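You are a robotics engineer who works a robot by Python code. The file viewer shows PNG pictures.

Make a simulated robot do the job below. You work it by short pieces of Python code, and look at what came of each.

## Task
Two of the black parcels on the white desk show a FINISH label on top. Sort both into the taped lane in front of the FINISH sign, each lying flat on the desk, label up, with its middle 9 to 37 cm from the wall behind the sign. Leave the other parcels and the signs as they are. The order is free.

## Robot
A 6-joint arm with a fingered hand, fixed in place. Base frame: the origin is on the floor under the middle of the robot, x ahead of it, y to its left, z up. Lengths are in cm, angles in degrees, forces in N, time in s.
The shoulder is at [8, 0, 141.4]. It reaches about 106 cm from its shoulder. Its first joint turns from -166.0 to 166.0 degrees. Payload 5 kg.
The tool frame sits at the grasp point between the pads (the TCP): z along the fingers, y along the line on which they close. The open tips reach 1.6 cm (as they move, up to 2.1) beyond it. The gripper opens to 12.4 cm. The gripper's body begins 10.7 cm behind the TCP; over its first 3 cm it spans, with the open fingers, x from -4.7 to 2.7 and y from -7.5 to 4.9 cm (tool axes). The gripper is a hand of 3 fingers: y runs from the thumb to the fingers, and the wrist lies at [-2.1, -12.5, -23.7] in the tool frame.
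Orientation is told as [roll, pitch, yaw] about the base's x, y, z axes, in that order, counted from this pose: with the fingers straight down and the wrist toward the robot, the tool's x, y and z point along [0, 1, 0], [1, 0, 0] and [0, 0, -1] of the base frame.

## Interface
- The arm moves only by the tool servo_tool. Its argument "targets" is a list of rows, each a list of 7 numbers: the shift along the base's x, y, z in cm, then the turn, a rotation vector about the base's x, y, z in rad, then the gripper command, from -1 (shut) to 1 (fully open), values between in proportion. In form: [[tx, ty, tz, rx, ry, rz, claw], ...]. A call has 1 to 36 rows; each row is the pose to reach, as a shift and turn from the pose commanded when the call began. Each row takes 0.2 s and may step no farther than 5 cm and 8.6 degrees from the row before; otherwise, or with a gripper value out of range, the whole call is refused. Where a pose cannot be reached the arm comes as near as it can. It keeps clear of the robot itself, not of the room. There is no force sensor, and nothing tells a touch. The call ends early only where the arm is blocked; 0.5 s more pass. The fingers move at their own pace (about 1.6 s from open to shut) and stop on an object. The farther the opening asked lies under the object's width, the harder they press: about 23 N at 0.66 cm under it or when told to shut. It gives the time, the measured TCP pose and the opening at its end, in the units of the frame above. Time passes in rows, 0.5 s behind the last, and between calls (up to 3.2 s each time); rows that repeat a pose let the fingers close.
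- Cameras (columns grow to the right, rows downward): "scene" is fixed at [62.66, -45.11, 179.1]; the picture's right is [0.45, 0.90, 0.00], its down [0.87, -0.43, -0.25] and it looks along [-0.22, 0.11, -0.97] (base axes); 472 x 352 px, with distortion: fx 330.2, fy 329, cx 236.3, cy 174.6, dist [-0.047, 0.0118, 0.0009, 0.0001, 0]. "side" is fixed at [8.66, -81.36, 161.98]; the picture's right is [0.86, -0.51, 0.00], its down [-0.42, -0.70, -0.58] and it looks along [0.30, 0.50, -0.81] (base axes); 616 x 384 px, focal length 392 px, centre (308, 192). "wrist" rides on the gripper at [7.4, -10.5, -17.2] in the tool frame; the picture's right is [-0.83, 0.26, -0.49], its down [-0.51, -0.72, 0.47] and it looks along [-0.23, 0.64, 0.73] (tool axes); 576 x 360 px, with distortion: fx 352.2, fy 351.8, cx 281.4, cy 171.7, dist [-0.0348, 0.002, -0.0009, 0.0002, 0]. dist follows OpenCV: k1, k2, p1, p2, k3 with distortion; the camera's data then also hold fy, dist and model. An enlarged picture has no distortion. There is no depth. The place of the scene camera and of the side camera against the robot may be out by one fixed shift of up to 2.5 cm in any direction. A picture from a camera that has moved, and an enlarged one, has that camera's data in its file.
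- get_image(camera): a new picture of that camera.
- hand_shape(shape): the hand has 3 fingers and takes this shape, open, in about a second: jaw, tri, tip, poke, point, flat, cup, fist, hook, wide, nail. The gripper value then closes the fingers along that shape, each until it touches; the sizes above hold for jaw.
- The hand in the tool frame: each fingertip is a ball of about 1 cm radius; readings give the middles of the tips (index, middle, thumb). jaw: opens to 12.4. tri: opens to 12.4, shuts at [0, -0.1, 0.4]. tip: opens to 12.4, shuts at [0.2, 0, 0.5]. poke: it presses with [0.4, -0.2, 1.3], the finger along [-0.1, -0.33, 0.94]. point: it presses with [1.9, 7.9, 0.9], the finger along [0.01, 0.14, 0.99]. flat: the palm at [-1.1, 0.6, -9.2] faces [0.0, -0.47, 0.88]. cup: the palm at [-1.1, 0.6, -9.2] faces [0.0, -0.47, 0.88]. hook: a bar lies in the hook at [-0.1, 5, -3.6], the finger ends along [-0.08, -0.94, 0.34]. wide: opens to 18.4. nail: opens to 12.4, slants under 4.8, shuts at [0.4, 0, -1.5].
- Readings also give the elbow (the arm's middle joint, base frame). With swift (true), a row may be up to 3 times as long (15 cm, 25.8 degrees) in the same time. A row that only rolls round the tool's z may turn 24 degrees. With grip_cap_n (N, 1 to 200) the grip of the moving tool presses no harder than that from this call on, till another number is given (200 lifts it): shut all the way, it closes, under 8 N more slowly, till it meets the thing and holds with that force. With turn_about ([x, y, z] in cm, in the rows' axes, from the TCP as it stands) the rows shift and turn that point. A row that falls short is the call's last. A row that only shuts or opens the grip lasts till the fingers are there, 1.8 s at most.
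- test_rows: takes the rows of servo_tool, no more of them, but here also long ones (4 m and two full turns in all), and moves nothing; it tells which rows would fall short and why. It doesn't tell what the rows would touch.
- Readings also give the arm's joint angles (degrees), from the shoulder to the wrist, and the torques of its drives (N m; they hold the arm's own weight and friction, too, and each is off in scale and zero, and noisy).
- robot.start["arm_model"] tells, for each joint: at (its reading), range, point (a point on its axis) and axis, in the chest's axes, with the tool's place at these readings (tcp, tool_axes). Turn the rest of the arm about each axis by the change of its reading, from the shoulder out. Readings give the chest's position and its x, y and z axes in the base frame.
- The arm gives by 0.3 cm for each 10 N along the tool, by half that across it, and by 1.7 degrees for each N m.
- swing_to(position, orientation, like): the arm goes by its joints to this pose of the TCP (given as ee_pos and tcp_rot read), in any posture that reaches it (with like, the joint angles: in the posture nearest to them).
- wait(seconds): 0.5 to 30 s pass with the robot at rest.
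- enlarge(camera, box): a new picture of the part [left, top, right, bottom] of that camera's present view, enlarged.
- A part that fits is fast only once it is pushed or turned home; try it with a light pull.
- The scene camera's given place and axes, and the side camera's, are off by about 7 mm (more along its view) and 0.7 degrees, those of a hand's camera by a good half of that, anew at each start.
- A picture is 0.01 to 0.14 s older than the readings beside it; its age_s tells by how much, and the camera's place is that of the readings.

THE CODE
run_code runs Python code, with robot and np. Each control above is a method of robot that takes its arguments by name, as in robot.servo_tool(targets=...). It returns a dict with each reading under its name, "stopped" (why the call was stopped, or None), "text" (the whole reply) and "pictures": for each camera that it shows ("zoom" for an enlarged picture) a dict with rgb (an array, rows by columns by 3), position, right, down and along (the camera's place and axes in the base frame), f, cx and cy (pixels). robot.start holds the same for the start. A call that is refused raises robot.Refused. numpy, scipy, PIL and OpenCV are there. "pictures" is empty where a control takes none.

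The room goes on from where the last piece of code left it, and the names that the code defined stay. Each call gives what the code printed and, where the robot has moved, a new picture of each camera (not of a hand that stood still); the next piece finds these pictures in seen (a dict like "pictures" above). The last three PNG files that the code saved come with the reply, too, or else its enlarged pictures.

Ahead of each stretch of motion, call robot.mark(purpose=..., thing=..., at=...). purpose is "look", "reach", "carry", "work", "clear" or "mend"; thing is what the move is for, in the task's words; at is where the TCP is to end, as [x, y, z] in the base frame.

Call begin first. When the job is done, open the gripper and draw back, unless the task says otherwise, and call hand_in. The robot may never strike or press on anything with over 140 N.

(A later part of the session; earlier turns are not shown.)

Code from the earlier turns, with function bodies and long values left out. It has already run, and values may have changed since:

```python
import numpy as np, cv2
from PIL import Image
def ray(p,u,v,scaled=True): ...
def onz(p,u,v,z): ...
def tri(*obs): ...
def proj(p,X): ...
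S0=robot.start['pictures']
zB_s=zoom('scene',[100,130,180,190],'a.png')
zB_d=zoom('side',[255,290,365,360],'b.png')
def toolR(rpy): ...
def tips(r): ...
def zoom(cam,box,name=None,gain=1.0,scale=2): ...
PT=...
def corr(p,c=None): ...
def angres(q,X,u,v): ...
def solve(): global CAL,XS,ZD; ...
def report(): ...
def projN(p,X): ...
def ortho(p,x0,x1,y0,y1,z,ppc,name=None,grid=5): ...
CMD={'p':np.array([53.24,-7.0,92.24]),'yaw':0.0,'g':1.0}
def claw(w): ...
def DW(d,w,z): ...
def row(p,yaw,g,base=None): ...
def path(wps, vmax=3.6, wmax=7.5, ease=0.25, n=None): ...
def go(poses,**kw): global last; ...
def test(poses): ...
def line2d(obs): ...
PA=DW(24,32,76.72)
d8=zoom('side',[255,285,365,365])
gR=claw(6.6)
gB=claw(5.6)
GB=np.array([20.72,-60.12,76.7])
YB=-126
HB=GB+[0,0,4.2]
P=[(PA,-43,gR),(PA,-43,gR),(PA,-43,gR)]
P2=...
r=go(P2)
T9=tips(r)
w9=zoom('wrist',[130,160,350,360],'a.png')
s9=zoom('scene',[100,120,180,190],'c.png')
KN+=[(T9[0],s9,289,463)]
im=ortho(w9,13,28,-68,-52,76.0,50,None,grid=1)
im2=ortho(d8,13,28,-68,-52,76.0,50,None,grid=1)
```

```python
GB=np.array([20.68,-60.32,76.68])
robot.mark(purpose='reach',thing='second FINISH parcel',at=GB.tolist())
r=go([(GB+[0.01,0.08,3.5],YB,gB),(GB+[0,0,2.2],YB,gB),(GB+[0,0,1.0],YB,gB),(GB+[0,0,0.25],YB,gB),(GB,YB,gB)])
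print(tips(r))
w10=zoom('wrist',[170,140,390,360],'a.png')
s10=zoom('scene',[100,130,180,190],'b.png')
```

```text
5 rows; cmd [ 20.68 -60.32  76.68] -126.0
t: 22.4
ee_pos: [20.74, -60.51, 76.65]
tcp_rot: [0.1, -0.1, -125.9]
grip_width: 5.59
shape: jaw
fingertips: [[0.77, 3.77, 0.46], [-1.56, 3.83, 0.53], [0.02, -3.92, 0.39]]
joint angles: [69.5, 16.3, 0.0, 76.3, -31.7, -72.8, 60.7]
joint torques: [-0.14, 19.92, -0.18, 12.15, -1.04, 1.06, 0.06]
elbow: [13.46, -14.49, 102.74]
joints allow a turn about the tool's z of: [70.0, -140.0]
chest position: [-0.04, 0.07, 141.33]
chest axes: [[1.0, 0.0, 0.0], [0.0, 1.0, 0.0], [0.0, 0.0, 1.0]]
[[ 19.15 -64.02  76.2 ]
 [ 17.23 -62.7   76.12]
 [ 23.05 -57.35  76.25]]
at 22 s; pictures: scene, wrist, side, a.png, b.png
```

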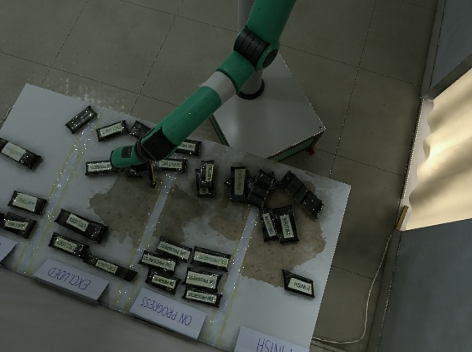

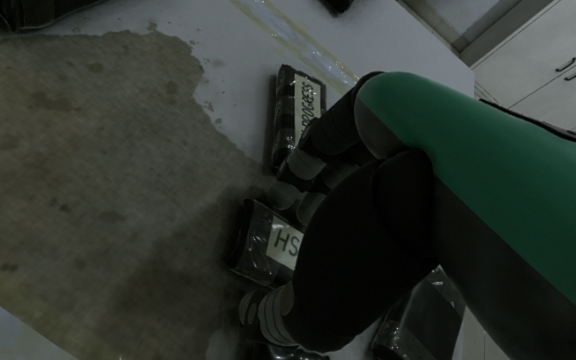

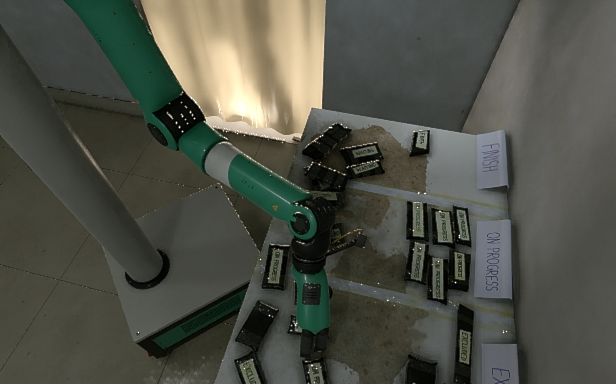

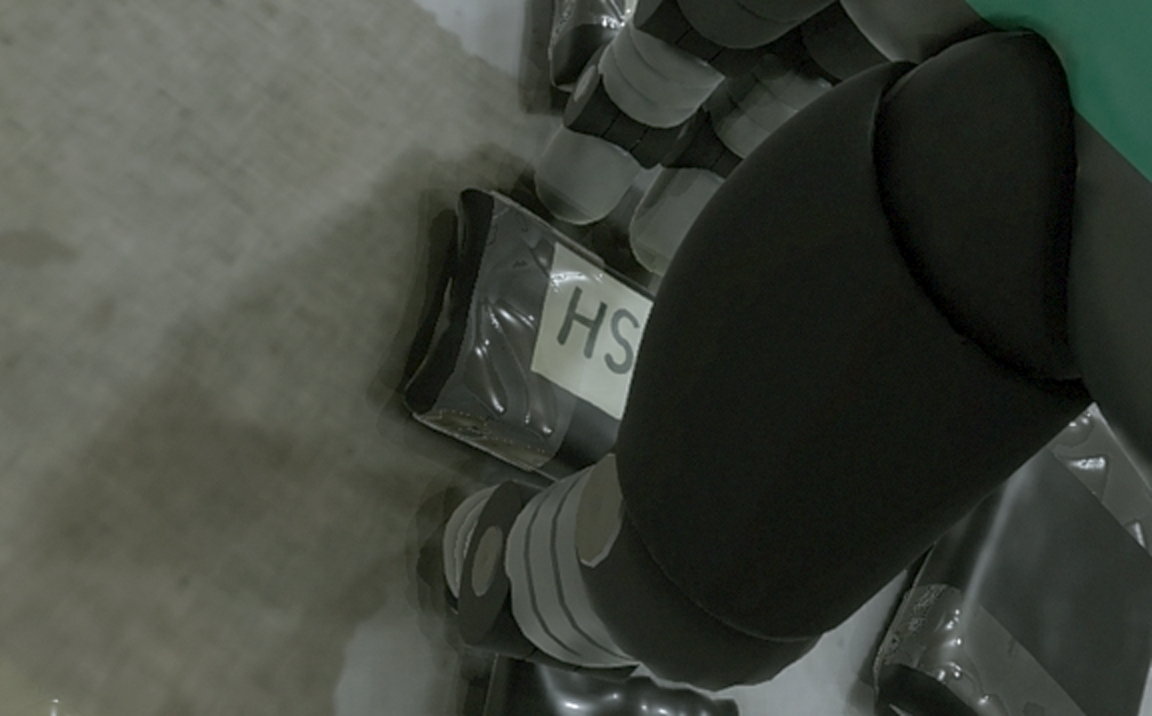

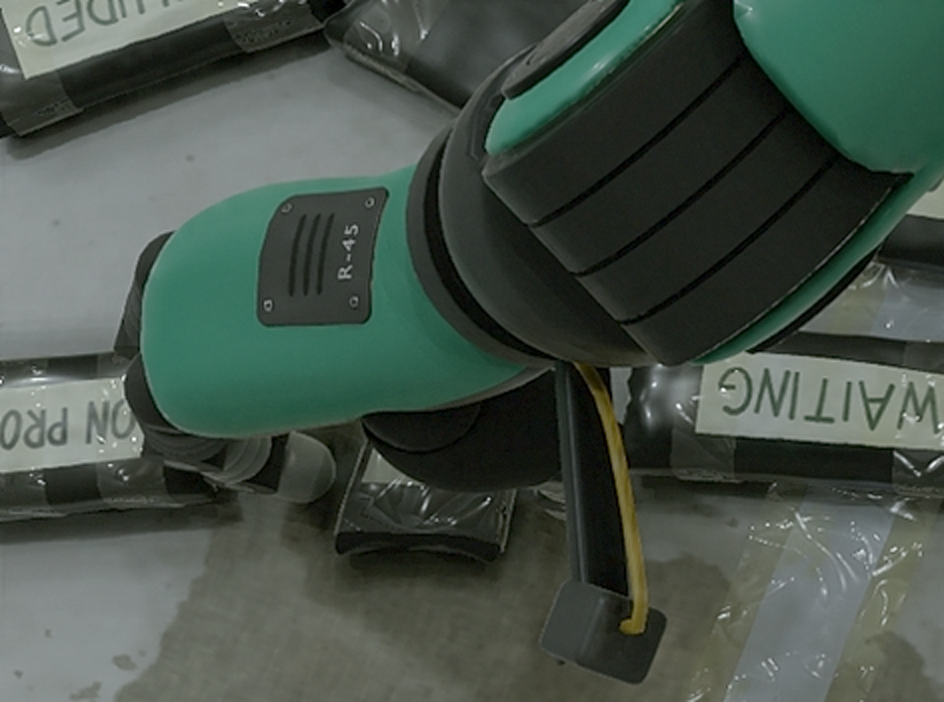

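```python
gB2=claw(3.2)
r=go([(GB,YB,gB2)],grip_cap_n=7)
w11=zoom('wrist',[170,140,390,360],'a.png')
```

```text
1 rows; cmd [ 20.68 -60.32  76.68] -126.0
t: 23.7
ee_pos: [20.72, -60.49, 76.66]
tcp_rot: [0.1, -0.1, -125.9]
grip_width: 3.53
shape: jaw
fingertips: [[0.81, 2.72, 0.49], [-1.58, 2.73, 0.49], [-0.04, -3.08, 0.42]]
joint angles: [69.5, 16.3, 0.0, 76.4, -31.7, -72.8, 60.7]
joint torques: [-0.72, 20.55, -0.07, 11.37, -0.78, 0.87, 0.02]
elbow: [13.49, -14.65, 102.55]
joints allow a turn about the tool's z of: [70.0, -140.0]
chest position: [-0.04, 0.07, 141.33]
chest axes: [[1.0, 0.0, 0.0], [0.0, 1.0, 0.0], [0.0, 0.0, 1.0]]
at 24 s; pictures: scene, wrist, side, a.png
```

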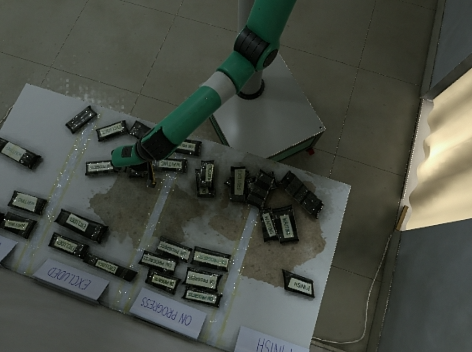

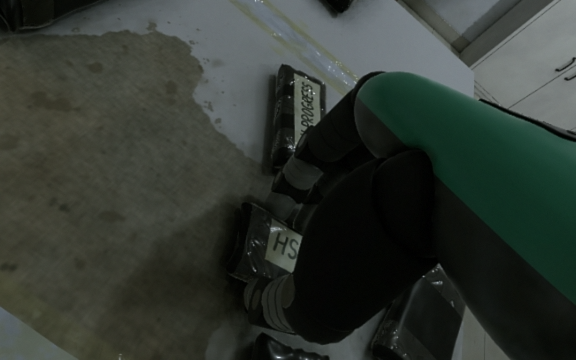

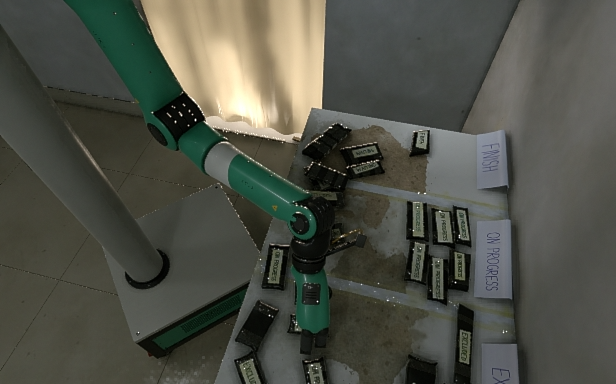

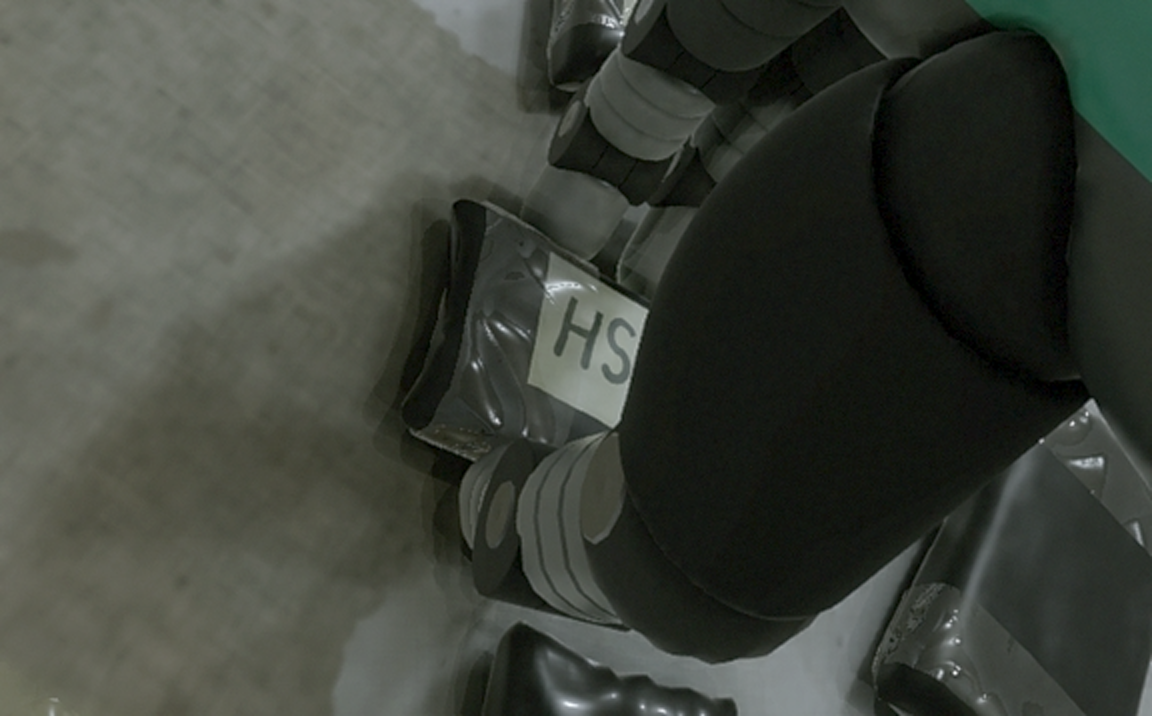

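```python
def orthoDW(p,d0,d1,w0,w1,z,ppc,name):
    q=corr(p);ws=np.arange(w1,w0,-1/ppc);ds=np.arange(d0,d1,1/ppc)
    Wg,Dg=np.meshgrid(ws,ds);s=140.6/np.sqrt(2)-Dg
    P=np.stack([(s+Wg)/np.sqrt(2),(Wg-s)/np.sqrt(2),np.full_like(s,z)],-1)
    u,v=projN(q,P);im=cv2.remap(p['rgb'],u.astype(np.float32),v.astype(np.float32),cv2.INTER_CUBIC)
    im=np.clip(255*(im/255.)**0.7,0,255).astype(np.uint8);ov=im.copy()
    for w in range(int(w0),int(w1),2):
        c=int((w1-w)*ppc);cv2.line(ov,(c,0),(c,im.shape[0]),(255,255,0),1)
    for d in range(int(d0),int(d1),2):
        c=int((d-d0)*ppc);cv2.line(ov,(0,c),(im.shape[1],c),(255,255,0),1)
    im=cv2.addWeighted(im,.8,ov,.2,0)
    for w in range(int(w0),int(w1),2): cv2.putText(im,str(w),(int((w1-w)*ppc)+2,12),0,.4,(255,40,40),1)
    for d in range(int(d0),int(d1),2): cv2.putText(im,str(d),(2,int((d-d0)*ppc)-2),0,.4,(255,40,40),1)
    Image.fromarray(im).save(name)
s12=zoom('scene',[190,210,350,352])
orthoDW(s12,-2,42,4,44,75.6,20,'a.png')
```

```text
at 24 s; pictures: a.png
```

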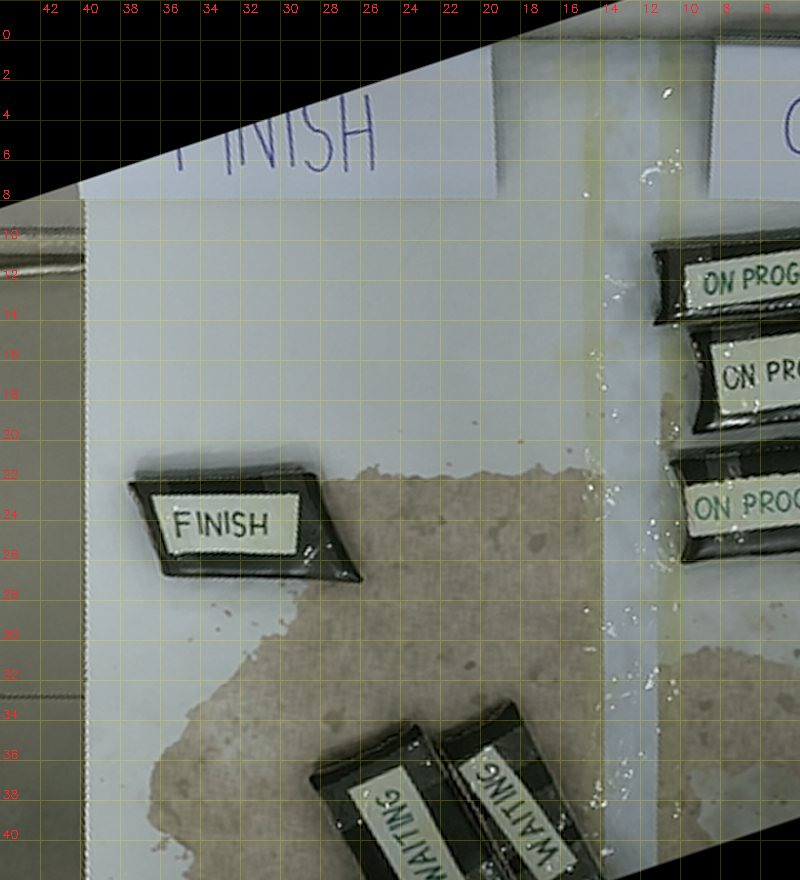

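```python
PB=DW(21.5,23.0,76.68);gB3=claw(2.8);YP=-45
CMD['g']=gB3
P=path([(GB+[0.1,0,3.0],YB,gB3),(GB+[5.5,2.3,6.5],-119,gB3),((GB+PB)/2+[0,0,7.5],-86,gB3),(PB+[-5,-2.1,6],-52,gB3),(PB+[0,0,2.0],YP,gB3),(PB,YP,gB3)],vmax=3.8,wmax=7,ease=0.25)
for q in P: print(q[0],round(q[1],1),round(q[2],2))
test(P)
robot.mark(purpose='carry',thing='second FINISH parcel',at=PB.tolist())
r=go(P)
w13=zoom('wrist',[170,140,390,360],'a.png')
d13=zoom('side',[380,110,490,200],'b.png')
```

```text
[ 20.68 -60.32  77.01] -126.0 -0.55
[ 20.7  -60.32  77.97] -126.0 -0.55
[ 20.77 -60.32  79.56] -126.0 -0.55
[ 21.91 -59.86  81.33] -124.7 -0.55
[ 24.24 -58.86  82.65] -121.6 -0.55
[ 27.37 -57.52  83.31] -117.3 -0.55
[ 30.72 -56.09  83.62] -112.1 -0.55
[ 34.07 -54.66  83.85] -106.5 -0.55
[ 37.43 -53.23  84.02] -100.8 -0.55
[ 40.79 -51.8   84.12] -94.9 -0.55
[ 44.15 -50.37  84.17] -89.1 -0.55
[ 47.52 -48.94  84.17] -83.5 -0.55
[ 50.88 -47.51  84.1 ] -77.8 -0.55
[ 54.24 -46.08  83.96] -72.0 -0.55
[ 57.59 -44.65  83.74] -66.2 -0.55
[ 60.94 -43.23  83.43] -60.6 -0.55
[ 64.29 -41.81  83.01] -55.2 -0.55
[ 67.42 -40.49  82.37] -50.5 -0.55
[ 69.75 -39.51  81.06] -47.2 -0.55
[ 71.16 -38.92  79.48] -45.3 -0.55
[ 71.36 -38.83  77.94] -45.0 -0.55
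[ 71.36 -38.83  76.99] -45.0 -0.55
[ 71.36 -38.83  76.68] -45.0 -0.55
every row is in reach
fingertips at the last pose, as now bent (base frame): [[73.9, -40.3, 76.2], [72.2, -41.9, 76.2], [69.2, -36.7, 76.3]]
23 rows; cmd [ 71.36 -38.83  76.68] -45.0
t: 28.8
ee_pos: [71.39, -38.85, 76.75]
tcp_rot: [0.2, 0.0, -44.8]
grip_width: 3.6
shape: jaw
fingertips: [[0.84, 2.69, 0.53], [-1.58, 2.73, 0.49], [-0.04, -3.08, 0.42]]
joint angles: [30.9, 32.5, 0.0, 51.1, -11.0, -48.0, 18.8]
joint torques: [-0.24, 27.54, -0.02, 12.79, -0.15, 1.84, 0.09]
elbow: [30.04, -13.23, 108.33]
joints allow a turn about the tool's z of: [40.0, -50.0]
chest position: [-0.03, 0.06, 141.33]
chest axes: [[1.0, 0.0, -0.0001], [0.0, 1.0, 0.0001], [0.0001, -0.0001, 1.0]]
at 29 s; pictures: scene, wrist, side, a.png, b.png
```

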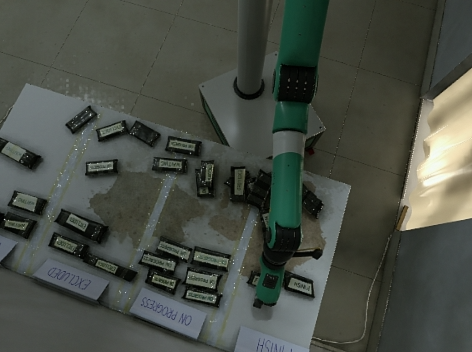

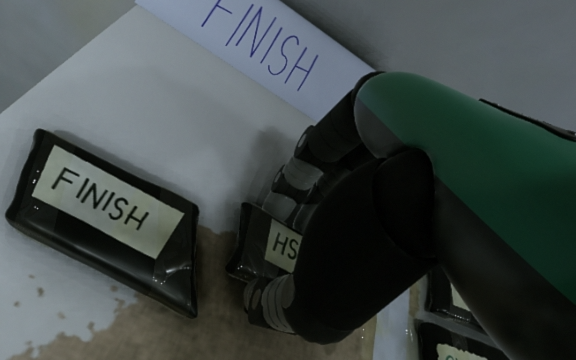

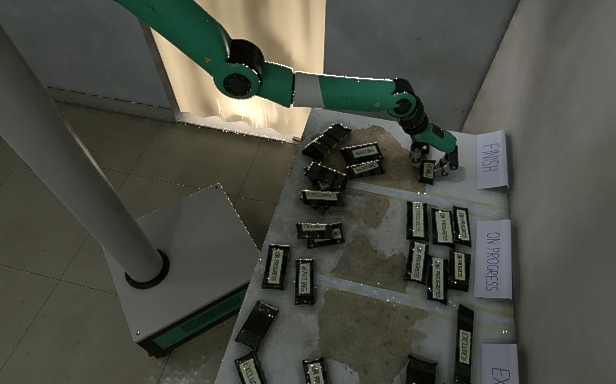

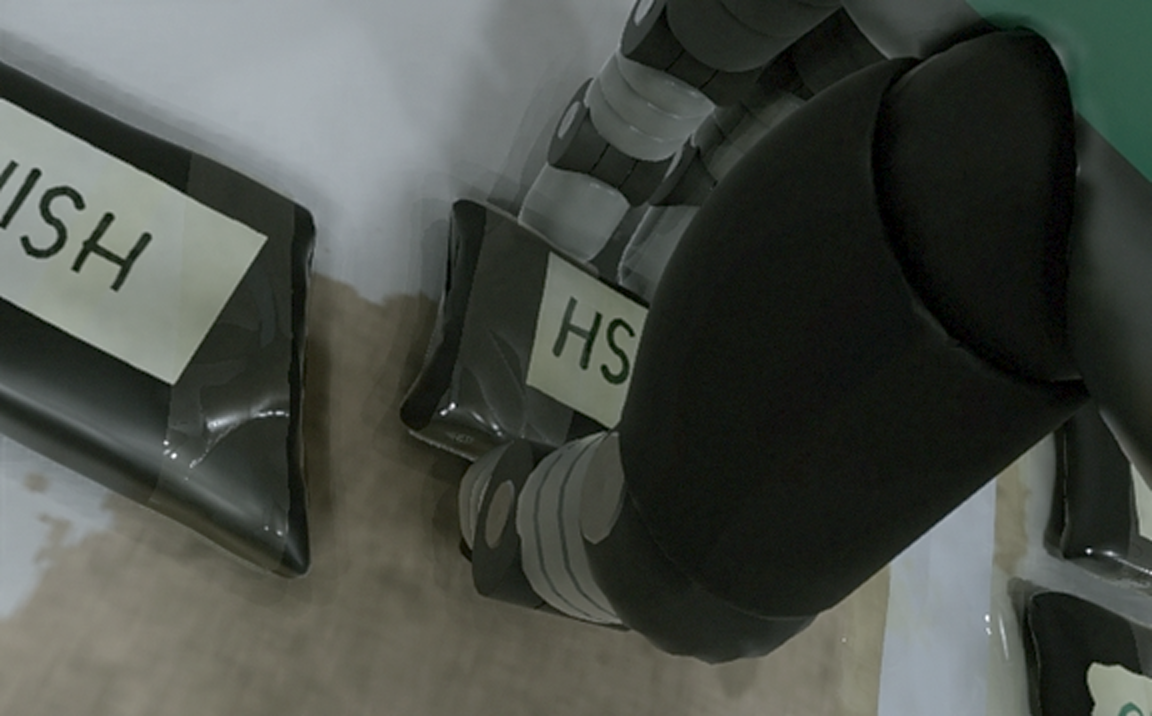

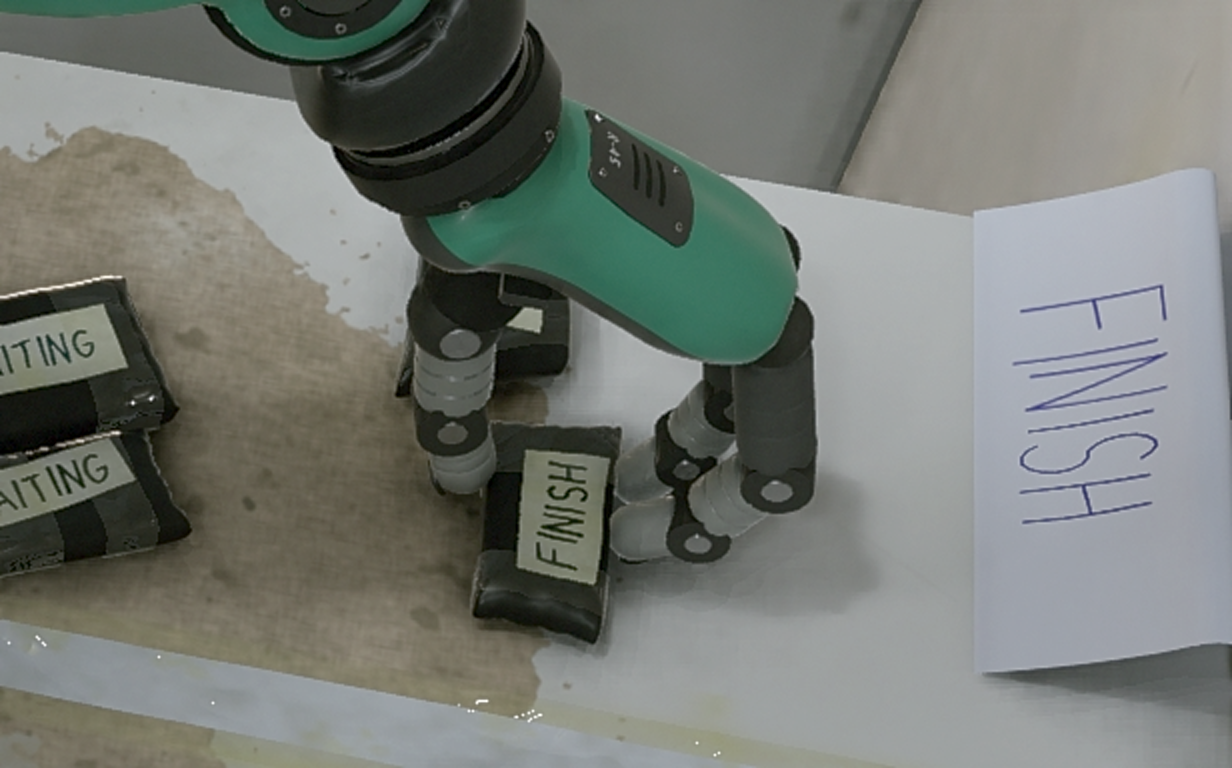

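```python
END=PB+[-9,8,15]
robot.mark(purpose='clear',thing='second FINISH parcel',at=END.tolist())
gR=claw(5.8)
CMD['g']=gR
P=[(PB,YP,gR),(PB,YP,gR)]+path([(PB+[0,0,3.2],YP,gR),(PB+[-2.5,2.2,8.5],YP,0.5),(END,YP,1.0)],vmax=3.8,ease=0.3)
r=go(P)
s14=zoom('scene',[190,210,350,352])
orthoDW(s14,-2,42,4,44,76,20,'a.png')
d14=zoom('side',[380,110,490,200],'b.png')
now=robot.get_image(camera='scene')['pictures']['scene']['rgb'];now2=robot.get_image(camera='side')['pictures']['side']['rgb']
def df(a,b):
    a=cv2.GaussianBlur(a.astype(np.float32),(0,0),.8);b=cv2.GaussianBlur(b.astype(np.float32),(0,0),.8)
    return np.clip(np.abs(a/a.mean()-b/b.mean())*250,0,255).astype(np.uint8)
D1=df(now,S0['scene']['rgb']);D2=df(now2,S0['side']['rgb'])
Image.fromarray(np.hstack([np.pad(D1,((0,32),(0,0),(0,0))),D2])).save('c.png')
```

```text
10 rows; cmd [ 62.36 -30.83  91.68] -45.0
t: 32.3
ee_pos: [62.37, -30.8, 91.78]
tcp_rot: [0.3, -0.1, -44.8]
grip_width: 11.52
shape: jaw
fingertips: [[0.84, 6.52, 0.56], [-1.58, 6.88, 0.54], [0.04, -6.82, 0.31]]
joint angles: [28.2, 16.0, 0.0, 100.7, -9.9, -80.9, 15.2]
joint torques: [0.2, 20.74, -0.13, 11.89, -0.1, 1.71, 0.03]
elbow: [21.46, -7.18, 102.71]
joints allow a turn about the tool's z of: [80.0, -160.0]
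chest position: [-0.04, 0.06, 141.33]
chest axes: [[1.0, 0.0, 0.0], [0.0, 1.0, 0.0], [0.0, 0.0, 1.0]]
at 35 s; pictures: scene, wrist, side, a.png, b.png, c.png
```

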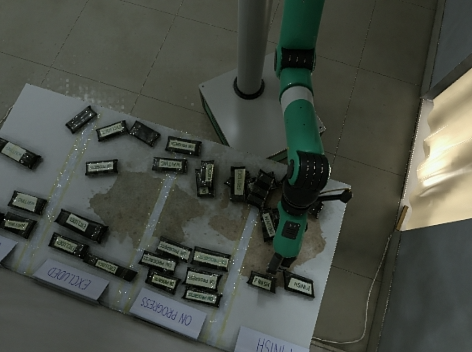

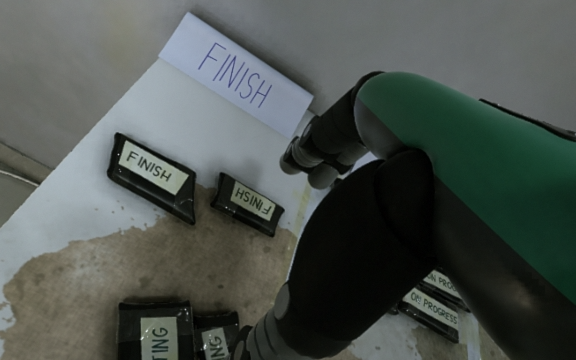

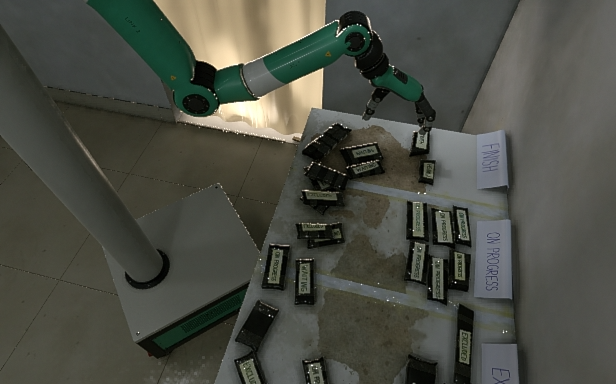

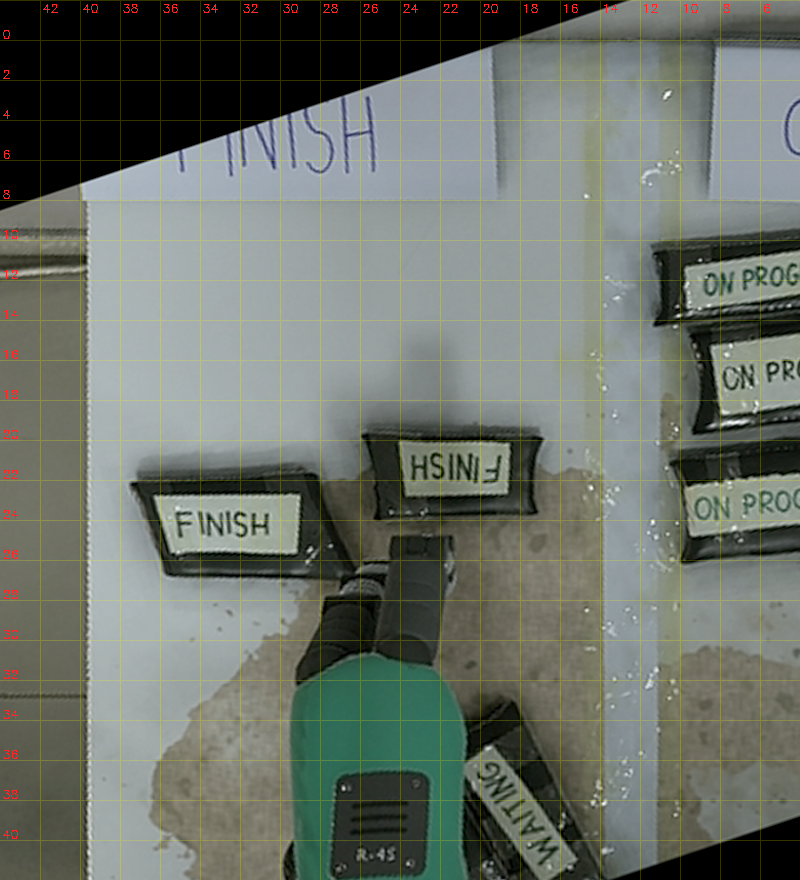

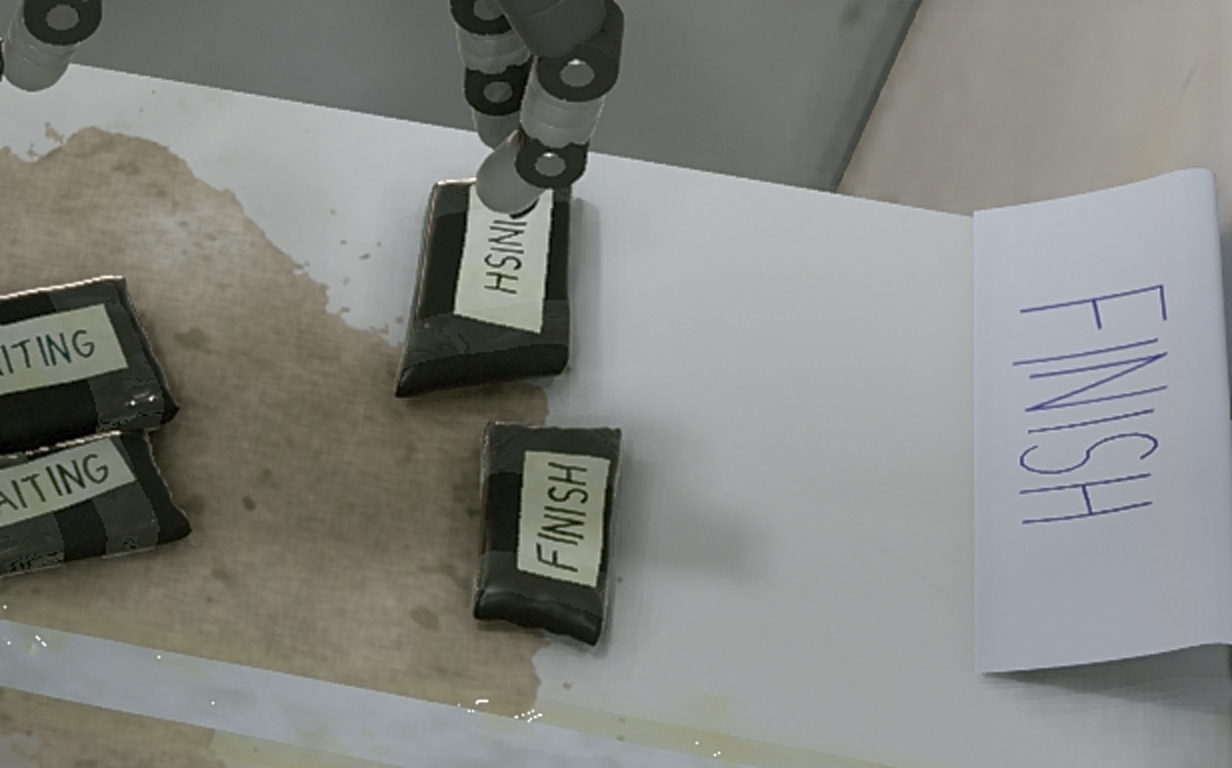

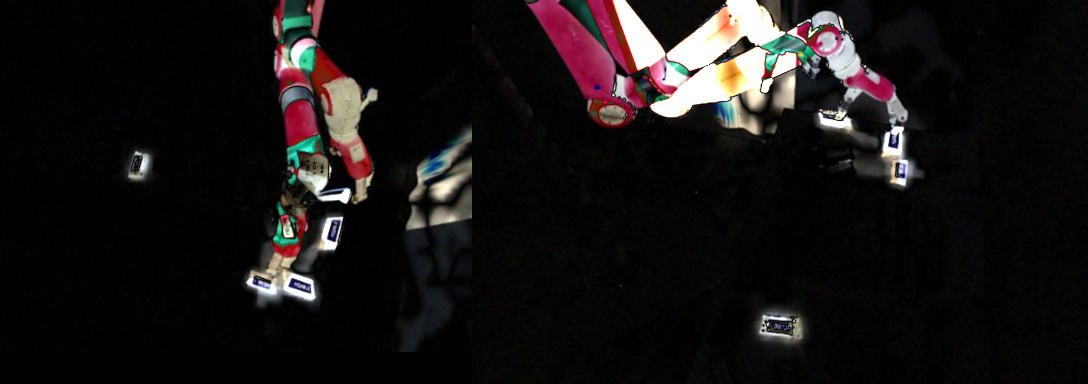

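Request:
hand_in()

```text
Handed in.
```

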